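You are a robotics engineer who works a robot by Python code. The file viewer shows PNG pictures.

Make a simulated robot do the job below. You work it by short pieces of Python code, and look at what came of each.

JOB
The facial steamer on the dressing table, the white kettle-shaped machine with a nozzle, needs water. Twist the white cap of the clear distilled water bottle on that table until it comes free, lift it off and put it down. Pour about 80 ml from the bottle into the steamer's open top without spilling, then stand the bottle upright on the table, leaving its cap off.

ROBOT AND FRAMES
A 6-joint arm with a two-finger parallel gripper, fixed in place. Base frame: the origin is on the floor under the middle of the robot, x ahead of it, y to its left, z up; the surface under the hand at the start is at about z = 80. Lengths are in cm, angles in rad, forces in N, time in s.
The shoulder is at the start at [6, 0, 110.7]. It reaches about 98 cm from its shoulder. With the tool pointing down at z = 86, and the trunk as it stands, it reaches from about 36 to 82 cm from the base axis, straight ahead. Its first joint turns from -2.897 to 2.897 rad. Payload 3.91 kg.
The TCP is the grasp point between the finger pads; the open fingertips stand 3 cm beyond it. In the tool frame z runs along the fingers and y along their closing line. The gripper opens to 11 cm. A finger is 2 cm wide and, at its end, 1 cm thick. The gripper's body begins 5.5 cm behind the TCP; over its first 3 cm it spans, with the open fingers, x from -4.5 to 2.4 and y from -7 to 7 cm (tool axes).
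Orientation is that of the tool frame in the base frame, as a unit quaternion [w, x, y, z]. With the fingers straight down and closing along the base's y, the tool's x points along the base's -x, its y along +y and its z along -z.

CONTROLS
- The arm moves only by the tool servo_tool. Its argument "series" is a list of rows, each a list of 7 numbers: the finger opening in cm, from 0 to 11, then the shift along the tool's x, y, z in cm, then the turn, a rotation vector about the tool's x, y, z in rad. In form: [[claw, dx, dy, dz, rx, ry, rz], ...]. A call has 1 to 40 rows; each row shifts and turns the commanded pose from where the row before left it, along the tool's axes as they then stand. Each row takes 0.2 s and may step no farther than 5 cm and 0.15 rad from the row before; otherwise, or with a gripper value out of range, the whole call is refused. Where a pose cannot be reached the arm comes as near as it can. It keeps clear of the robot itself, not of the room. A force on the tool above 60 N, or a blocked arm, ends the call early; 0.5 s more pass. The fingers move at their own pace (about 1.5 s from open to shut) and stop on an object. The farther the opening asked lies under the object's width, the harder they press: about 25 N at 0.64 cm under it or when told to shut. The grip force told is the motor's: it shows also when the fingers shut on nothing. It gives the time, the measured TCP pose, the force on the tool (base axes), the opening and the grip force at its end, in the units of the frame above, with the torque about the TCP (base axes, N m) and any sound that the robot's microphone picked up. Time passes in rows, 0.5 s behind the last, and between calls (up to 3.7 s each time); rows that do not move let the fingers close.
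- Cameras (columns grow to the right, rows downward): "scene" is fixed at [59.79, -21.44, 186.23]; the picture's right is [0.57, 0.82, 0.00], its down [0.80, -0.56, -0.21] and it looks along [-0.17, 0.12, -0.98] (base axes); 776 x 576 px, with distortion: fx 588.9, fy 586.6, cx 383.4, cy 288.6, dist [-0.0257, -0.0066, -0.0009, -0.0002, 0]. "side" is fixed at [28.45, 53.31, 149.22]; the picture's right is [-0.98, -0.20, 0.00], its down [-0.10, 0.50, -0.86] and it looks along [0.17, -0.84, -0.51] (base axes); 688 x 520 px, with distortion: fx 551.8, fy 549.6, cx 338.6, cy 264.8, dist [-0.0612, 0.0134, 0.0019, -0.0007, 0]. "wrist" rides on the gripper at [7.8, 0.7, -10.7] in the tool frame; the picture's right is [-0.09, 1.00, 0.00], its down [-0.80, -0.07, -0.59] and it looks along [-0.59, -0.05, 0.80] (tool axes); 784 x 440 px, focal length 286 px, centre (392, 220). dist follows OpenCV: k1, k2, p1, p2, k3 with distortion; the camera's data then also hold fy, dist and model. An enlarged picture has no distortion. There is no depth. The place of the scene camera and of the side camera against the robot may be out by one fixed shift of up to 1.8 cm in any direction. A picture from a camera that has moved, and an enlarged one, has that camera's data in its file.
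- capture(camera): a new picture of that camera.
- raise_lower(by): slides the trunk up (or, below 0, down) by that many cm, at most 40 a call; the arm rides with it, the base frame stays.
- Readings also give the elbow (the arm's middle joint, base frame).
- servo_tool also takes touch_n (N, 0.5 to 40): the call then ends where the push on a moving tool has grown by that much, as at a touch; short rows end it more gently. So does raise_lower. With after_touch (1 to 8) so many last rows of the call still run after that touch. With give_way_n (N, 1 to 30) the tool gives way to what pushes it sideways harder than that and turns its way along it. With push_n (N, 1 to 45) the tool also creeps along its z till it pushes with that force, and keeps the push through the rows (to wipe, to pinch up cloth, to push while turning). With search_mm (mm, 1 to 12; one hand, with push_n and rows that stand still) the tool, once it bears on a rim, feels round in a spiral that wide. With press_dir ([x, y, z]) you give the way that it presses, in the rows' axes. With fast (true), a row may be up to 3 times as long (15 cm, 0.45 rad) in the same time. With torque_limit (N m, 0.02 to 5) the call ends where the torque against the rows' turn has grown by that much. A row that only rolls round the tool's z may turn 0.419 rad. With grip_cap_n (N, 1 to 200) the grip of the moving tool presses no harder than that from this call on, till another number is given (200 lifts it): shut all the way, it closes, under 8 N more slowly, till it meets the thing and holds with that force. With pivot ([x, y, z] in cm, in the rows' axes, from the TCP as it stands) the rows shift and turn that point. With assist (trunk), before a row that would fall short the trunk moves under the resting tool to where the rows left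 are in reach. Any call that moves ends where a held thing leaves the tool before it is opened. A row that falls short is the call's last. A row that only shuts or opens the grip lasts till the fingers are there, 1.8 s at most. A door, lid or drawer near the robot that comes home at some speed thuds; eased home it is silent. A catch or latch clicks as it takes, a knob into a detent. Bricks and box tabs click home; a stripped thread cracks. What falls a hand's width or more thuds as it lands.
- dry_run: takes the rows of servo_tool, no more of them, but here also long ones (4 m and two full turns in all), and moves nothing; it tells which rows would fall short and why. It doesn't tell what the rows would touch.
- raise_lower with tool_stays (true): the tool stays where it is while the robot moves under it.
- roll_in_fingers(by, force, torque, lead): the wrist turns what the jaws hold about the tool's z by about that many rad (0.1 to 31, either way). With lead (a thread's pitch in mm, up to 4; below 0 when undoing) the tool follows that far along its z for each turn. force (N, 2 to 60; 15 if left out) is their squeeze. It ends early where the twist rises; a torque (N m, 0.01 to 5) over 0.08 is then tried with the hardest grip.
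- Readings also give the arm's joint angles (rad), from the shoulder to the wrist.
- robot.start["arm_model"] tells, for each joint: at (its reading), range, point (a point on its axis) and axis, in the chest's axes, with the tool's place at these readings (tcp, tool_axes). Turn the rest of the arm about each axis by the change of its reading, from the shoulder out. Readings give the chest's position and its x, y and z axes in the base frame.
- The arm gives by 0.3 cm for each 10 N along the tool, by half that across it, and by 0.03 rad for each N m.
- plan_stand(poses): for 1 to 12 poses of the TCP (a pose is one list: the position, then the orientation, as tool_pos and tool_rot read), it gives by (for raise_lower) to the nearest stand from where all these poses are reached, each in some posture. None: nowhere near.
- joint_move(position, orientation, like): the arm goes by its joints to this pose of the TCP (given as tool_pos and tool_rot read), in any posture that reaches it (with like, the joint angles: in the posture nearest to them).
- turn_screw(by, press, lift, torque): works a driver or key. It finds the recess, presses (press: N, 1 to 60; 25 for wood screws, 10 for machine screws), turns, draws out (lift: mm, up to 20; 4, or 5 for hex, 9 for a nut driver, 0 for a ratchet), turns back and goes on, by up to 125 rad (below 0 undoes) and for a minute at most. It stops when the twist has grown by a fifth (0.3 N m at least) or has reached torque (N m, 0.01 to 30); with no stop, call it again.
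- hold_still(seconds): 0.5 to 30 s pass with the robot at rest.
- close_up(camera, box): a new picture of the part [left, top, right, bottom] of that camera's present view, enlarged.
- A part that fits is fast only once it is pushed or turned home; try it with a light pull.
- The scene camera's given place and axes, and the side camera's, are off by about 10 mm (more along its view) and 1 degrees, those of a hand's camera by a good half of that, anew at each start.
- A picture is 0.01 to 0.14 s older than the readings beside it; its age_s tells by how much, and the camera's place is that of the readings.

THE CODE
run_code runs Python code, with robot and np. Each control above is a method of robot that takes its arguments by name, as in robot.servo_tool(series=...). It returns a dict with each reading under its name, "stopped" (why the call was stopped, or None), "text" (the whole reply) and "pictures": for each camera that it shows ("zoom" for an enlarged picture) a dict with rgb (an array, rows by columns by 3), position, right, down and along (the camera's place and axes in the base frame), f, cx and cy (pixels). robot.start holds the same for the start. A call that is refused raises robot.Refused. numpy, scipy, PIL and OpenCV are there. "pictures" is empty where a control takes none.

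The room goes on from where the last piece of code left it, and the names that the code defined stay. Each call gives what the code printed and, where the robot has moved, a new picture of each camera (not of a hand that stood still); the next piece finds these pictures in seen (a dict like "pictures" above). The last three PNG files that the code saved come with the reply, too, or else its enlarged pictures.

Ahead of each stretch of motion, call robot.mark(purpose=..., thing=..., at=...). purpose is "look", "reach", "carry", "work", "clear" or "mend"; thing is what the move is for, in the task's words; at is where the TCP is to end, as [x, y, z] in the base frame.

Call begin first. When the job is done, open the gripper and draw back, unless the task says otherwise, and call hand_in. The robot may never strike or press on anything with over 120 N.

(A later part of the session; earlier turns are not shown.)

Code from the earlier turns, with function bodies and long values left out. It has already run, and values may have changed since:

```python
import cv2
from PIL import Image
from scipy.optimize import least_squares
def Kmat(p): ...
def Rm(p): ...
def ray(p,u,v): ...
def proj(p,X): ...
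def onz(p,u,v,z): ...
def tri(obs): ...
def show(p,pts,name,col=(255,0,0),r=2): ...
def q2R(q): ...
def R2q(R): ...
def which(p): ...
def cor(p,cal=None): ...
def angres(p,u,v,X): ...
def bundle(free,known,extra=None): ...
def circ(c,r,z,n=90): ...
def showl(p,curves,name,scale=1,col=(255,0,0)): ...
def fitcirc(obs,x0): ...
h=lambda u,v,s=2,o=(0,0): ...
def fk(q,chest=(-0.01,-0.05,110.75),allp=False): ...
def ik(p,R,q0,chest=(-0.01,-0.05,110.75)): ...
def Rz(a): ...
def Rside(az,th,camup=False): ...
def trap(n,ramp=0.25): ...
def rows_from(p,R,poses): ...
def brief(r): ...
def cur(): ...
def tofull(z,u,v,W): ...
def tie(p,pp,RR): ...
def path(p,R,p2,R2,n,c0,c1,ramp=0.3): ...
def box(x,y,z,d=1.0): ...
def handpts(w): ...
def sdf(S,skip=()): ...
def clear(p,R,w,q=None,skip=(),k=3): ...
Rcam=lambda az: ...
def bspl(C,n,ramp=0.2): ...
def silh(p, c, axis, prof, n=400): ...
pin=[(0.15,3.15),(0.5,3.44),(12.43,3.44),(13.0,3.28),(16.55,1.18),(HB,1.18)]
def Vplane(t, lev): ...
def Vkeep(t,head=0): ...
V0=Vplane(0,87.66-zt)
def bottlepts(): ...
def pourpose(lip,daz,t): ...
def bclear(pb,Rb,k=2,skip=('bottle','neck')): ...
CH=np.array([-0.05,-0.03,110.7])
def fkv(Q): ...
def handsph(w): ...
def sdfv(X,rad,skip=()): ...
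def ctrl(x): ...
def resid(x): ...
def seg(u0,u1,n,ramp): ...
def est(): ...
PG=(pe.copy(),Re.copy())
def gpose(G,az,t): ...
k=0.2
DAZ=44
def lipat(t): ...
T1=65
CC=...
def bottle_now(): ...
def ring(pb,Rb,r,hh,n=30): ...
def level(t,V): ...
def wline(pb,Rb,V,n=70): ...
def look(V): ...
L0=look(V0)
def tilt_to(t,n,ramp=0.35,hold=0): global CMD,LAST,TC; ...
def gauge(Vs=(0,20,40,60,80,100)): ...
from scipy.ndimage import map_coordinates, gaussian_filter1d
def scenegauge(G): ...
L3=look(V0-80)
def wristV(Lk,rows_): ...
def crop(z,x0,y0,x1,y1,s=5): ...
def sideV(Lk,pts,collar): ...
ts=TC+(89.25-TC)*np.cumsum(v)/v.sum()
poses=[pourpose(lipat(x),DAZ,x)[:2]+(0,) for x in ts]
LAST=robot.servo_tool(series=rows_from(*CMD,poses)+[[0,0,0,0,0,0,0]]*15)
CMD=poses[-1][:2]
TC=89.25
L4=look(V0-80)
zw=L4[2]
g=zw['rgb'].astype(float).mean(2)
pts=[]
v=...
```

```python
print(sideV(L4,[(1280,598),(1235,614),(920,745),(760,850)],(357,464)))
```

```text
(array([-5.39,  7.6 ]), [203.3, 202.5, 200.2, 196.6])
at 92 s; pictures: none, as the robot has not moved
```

```python
CB=CC[::-1].copy(); CB[-1,2]+=0.6
X=bspl(CB,34,0.2); posesB=[gpose(x[:3],x[3]/k,x[4]/k)[:2]+(0,) for x in X]
rowsB=rows_from(*CMD,posesB); print(np.linalg.norm(np.array(rowsB)[:,4:],axis=1).max())
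robot.mark(purpose='carry',thing='distilled water bottle',at=[round(float(v),1) for v in PG[0]])
LAST=robot.servo_tool(series=rowsB); brief(LAST); CMD=posesB[-1][:2]
if not LAST['stopped']:
    d=CMD[1].T@np.array([0,0,-0.12])
    LAST=robot.servo_tool(series=[[0,*map(float,d),0,0,0]]*9,touch_n=3.5); print(LAST['text'])
pb,Rb=bottle_now(); print(pb,np.degrees(np.arccos(Rb[2,2])),PG[0])
Zs10=robot.close_up(camera='side',box=[325,345,415,421])['pictures']['zoom']
Image.fromarray(cv2.resize(Zs10['rgb'],None,fx=2,fy=2,interpolation=cv2.INTER_CUBIC)).save('a.png')
```

```text
0.11689253863956565
stopped None; clock 98.8; tool_pos [38.69, -17.49, 90.33]; tool_rot [0.551, -0.305, 0.745, 0.221]; wrist_force [-0.5, 0.1, -1.8]; torque [-0.03, -0.01, -0.01]; opening 7.07; gripper_force 14.7; joint angles [1.035, 0.871, 0.0, 2.286, -1.801, -1.267, -0.023]; chest position [0.02, -0.01, 110.63]; 
clock: 101.0
tool_pos: [38.49, -17.54, 89.8]
tool_rot: [0.55, -0.306, 0.745, 0.221]
wrist_force: [-0.6, 0.2, -1.8]
torque: [-0.02, 0.02, 0.01]
opening: 7.07
gripper_force: 15.1
joint angles: [1.035, 0.892, 0.0, 2.278, -1.799, -1.264, -0.037]
elbow: [23.17, -28.79, 132.56]
joints allow a turn about the tool's z of: [2.967, -2.967]
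trunk travel left (down, up): [-53.2, 7.8]
chest position: [0.03, -0.01, 110.63]
chest axes: [[1.0, 0.0, -0.0002], [0.0, 1.0, 0.0001], [0.0002, -0.0001, 1.0]]
stopped in row 8: the force on the tool changed by as much as was asked; the commanded pose now lies on the row's line, as far along as the tool got
[ 39.097 -16.997  79.867] 0.42993356969710317 [ 38.483 -17.461  89.737]
at 101 s; pictures: scene, wrist, side, a.png
```

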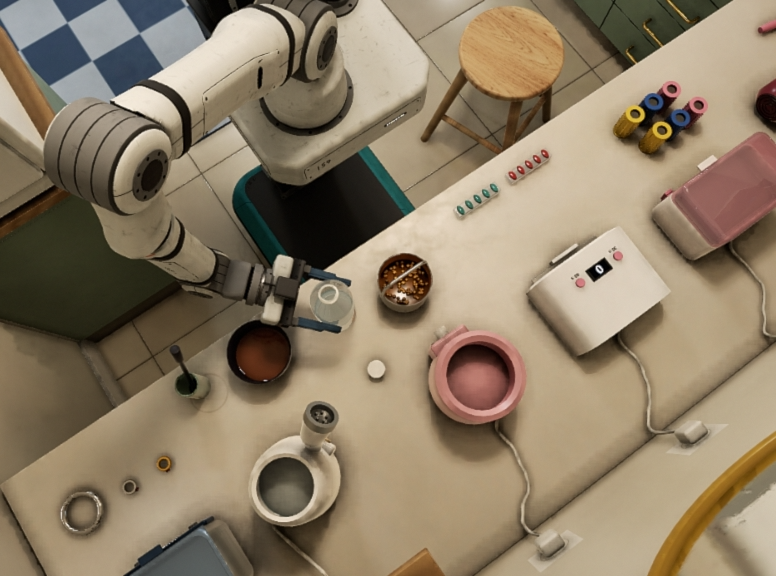

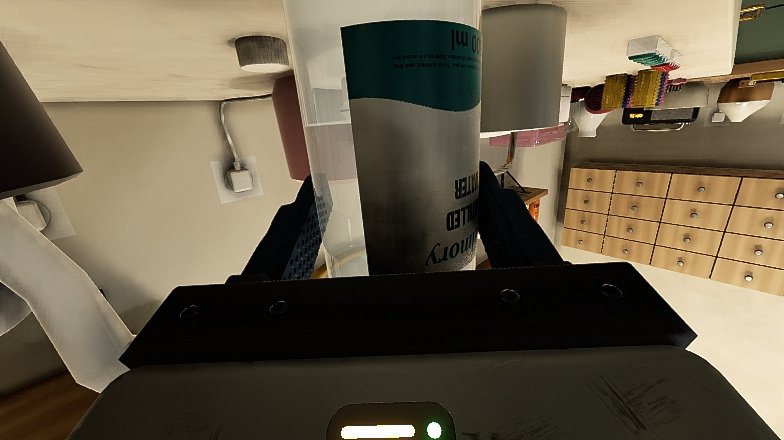

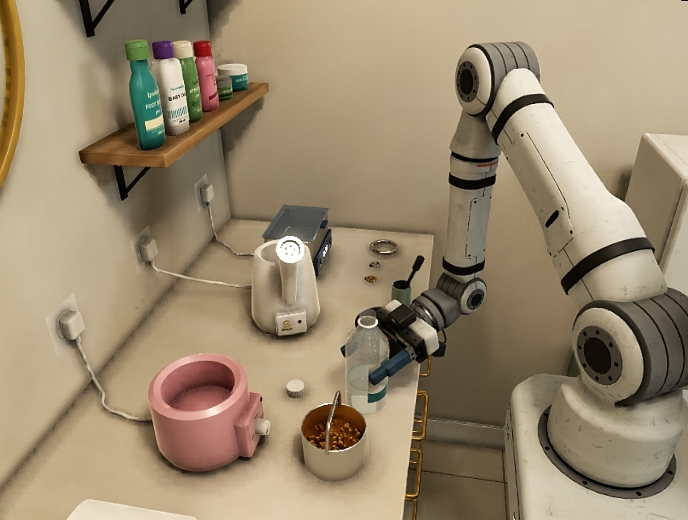

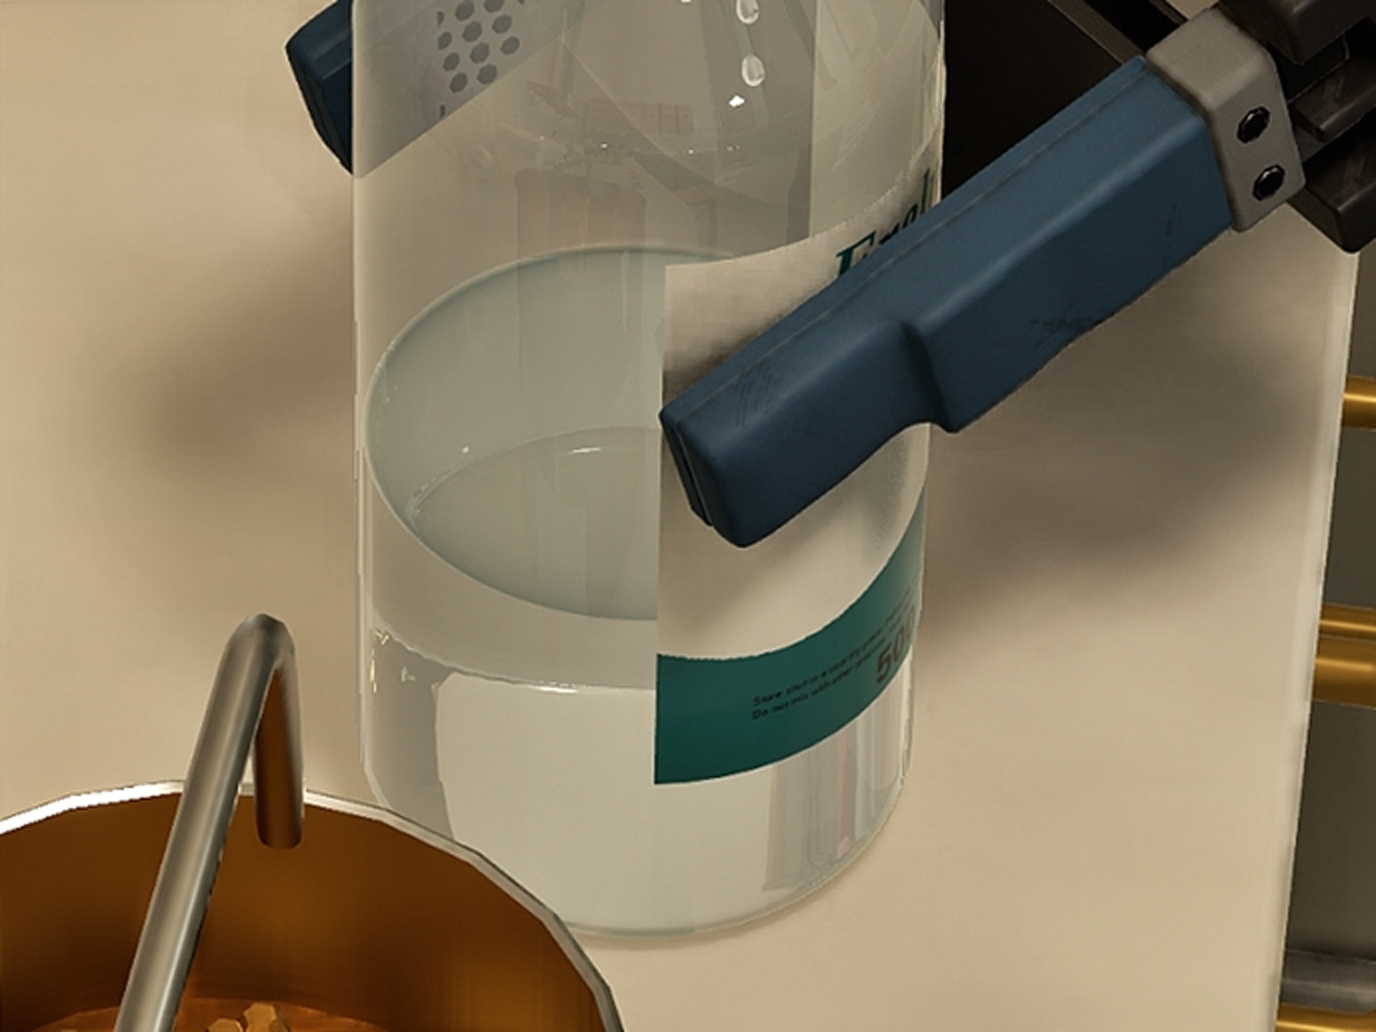

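```python
pe,Re=est()
zw=tie(dict(robot.close_up(camera='wrist',box=[250,90,450,202])['pictures']['zoom']),pe,Re)
showl(zw,[ring(pb,Rb,3.44,level(0,V0-dv_),160) for dv_ in(0,60,100)],'a.png',1.8)
Zc10=robot.close_up(camera='scene',box=[290,260,380,350])['pictures']['zoom']
Image.fromarray(cv2.resize(Zc10['rgb'][90:490,200:560],None,fx=3,fy=3,interpolation=cv2.INTER_CUBIC)).save('b.png')
wl1=[(Zs10,*h(*p)) for p in[(365,420),(390,345),(450,290),(530,255),(610,245),(690,249),(400,520),(470,578),(560,611),(650,620)]]
def lev_fixed(obs,c):
    s=least_squares(lambda x:[np.linalg.norm(onz(cor(p),u,v,x[1])[:2]-[x[0],c[1]])-x[2] for p,u,v in obs],[c[0],86,3.4]); return s.x
x=lev_fixed(wl1,pb); print(x, np.pi*3.44**2*(87.66-x[1]))
```

```text
[39.113 85.552  3.482] 78.36924738892655
at 101 s; pictures: a.png, b.png
```

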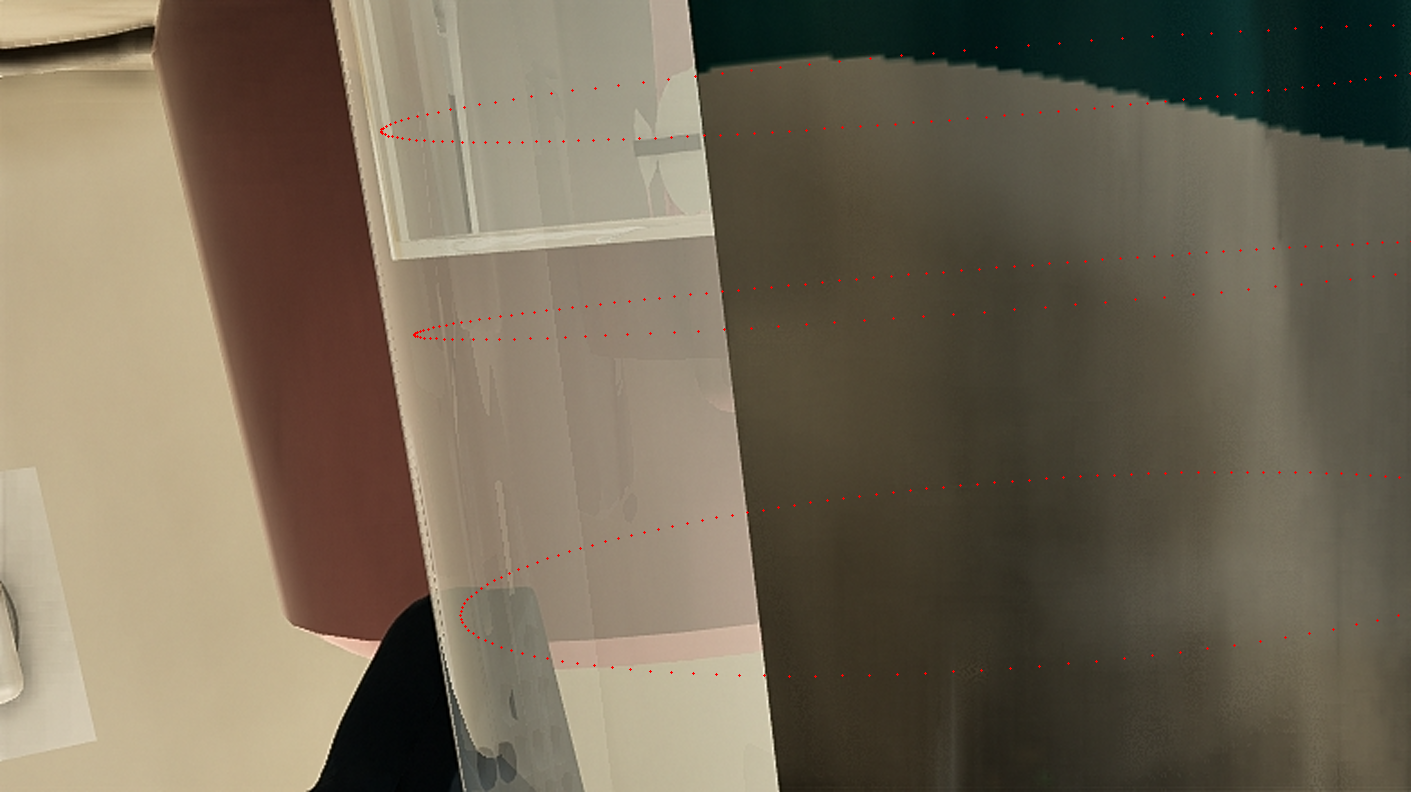

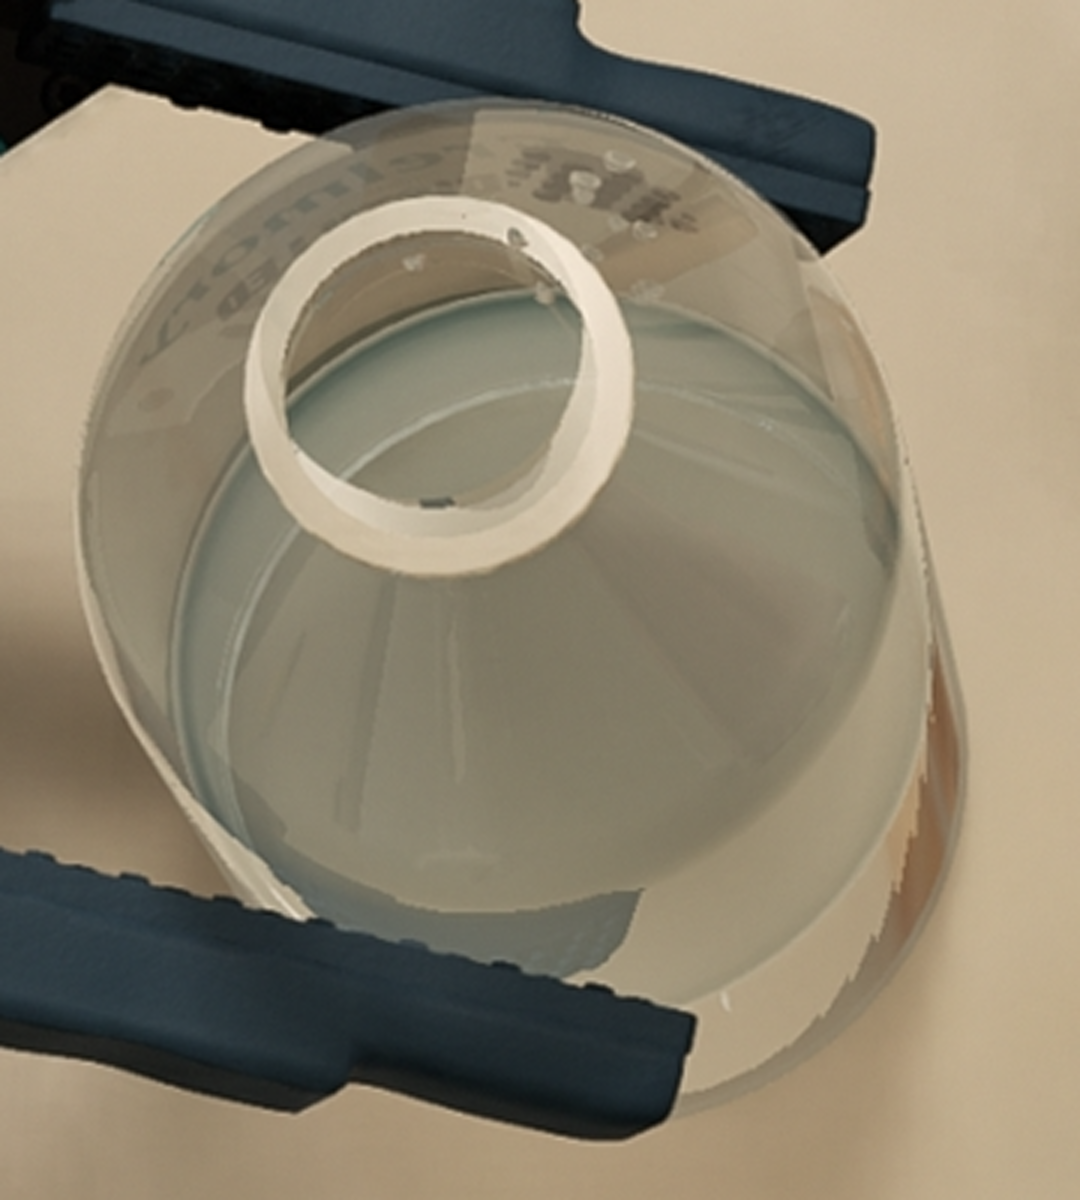

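```python
pe,Re=est()
pend=pe-11*Re[:,2]+[0,0,7]
X=bspl([pe,pe-4*Re[:,2],pe-9.5*Re[:,2]+[0,0,.5],pend],12,0.3)
posesR=[(x,Re,11) for x in X]
q=np.array(LAST['joint angles'])
for p,R,_ in posesR[::2]+posesR[-1:]:
    q,e=ik(p,R,q,CH); print(p.round(1),round(e,2),clear(p,R,11,q))
d=Re.T@np.array([0,0,-0.07])
rowsR=[[0,*map(float,d),0,0,0],[10.5,0,0,0,0,0,0]]+rows_from(pe,Re,posesR)
robot.mark(purpose='clear',thing='distilled water bottle',at=[round(float(v),1) for v in pend])
LAST=robot.servo_tool(series=rowsR); print(LAST['text'])
z1=robot.close_up(camera='side',box=[230,220,450,430]); z2=robot.close_up(camera='scene',box=[150,260,440,560]); z3=robot.close_up(camera='scene',box=[230,390,360,540])
```

```text
[ 38.3 -17.7  89.8] 0.0 [('bottle', 1.7), ('bowl', 2.9), ('neck', 3.3)]
[ 37.  -19.   90.5] 0.0 [('bottle', 1.7), ('neck', 3.3), ('bowl', 3.6)]
[ 34.7 -21.3  92.2] 0.0 [('bottle', 2.5), ('neck', 4.1), ('bowl', 4.5)]
[ 32.7 -23.2  94.6] 0.0 [('bottle', 4.3), ('neck', 5.8), ('brush', 6.3)]
[ 31.4 -24.4  97.8] 0.0 [('bottle', 6.4), ('brush', 6.5), ('neck', 7.2)]
[ 31.  -24.8  99.8] 0.0 [('brush', 7.3), ('bottle', 7.6), ('neck', 7.7)]
[ 31.  -24.8 100. ] 0.0 [('brush', 7.4), ('bottle', 7.8), ('neck', 7.8)]
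clock: 104.4
tool_pos: [31.01, -24.92, 99.85]
tool_rot: [0.55, -0.307, 0.744, 0.222]
wrist_force: [0.0, -0.2, -0.8]
torque: [-0.01, -0.03, -0.03]
opening: 10.96
gripper_force: 0.0
joint angles: [1.293, 0.637, 0.0, 2.239, -2.124, -1.405, 0.229]
elbow: [13.3, -25.91, 140.78]
joints allow a turn about the tool's z of: [2.618, -3.142]
trunk travel left (down, up): [-53.2, 7.8]
chest position: [0.01, 0.0, 110.63]
chest axes: [[1.0, 0.0, 0.0], [0.0, 1.0, 0.0], [0.0, 0.0, 1.0]]
at 104 s; pictures: scene, wrist, side, 132_zoom.png, 133_zoom.png, 134_zoom.png
```

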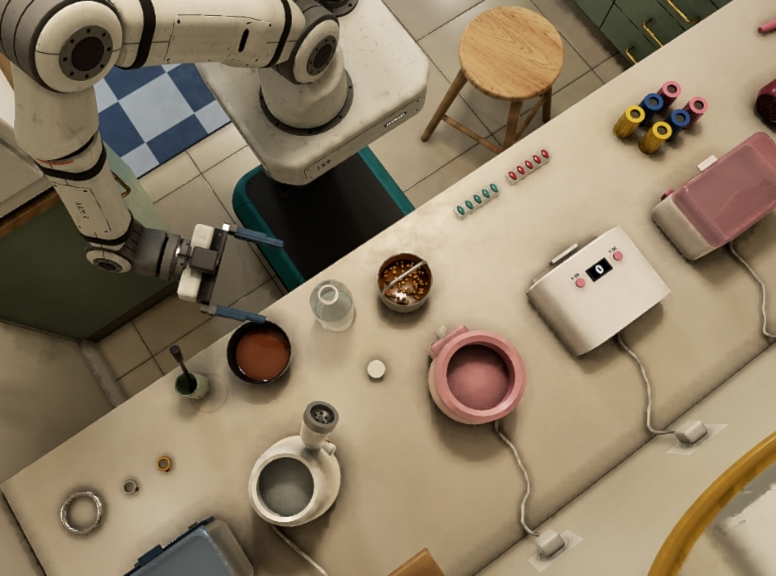

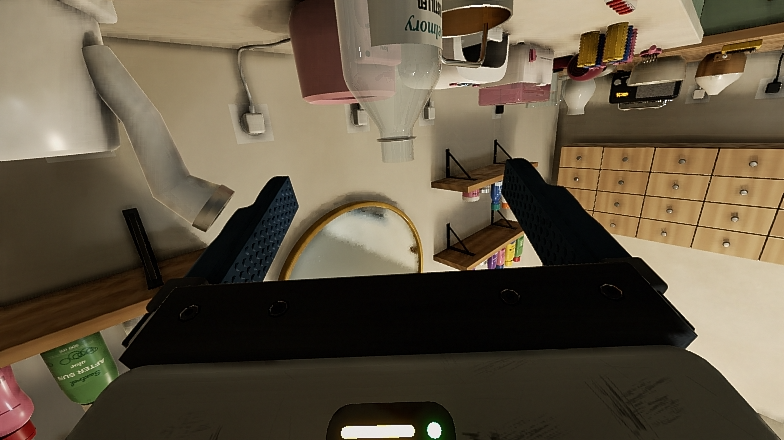

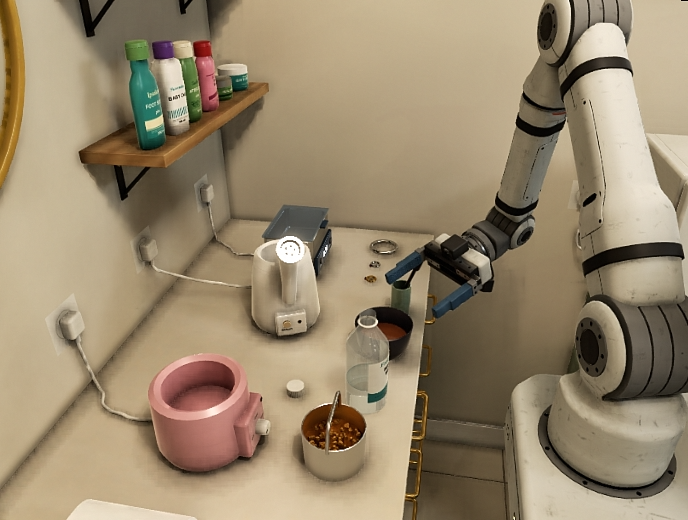

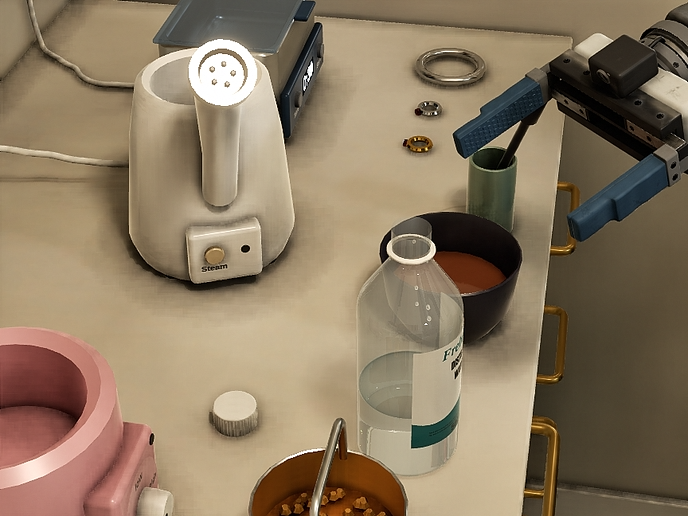

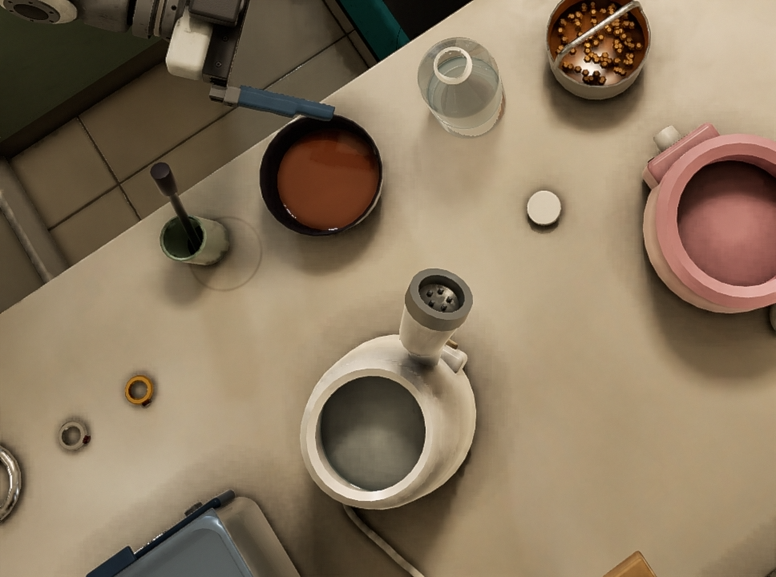

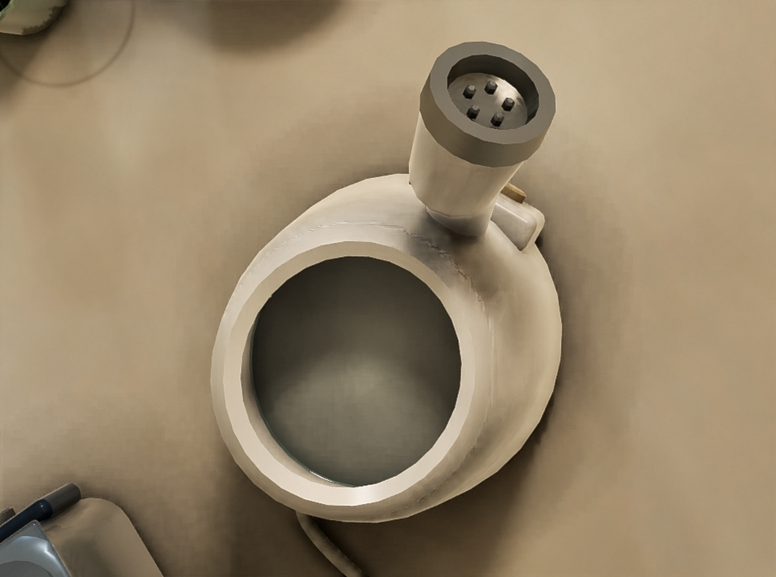

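Request:
hand_in()

```text
Handed in.
```

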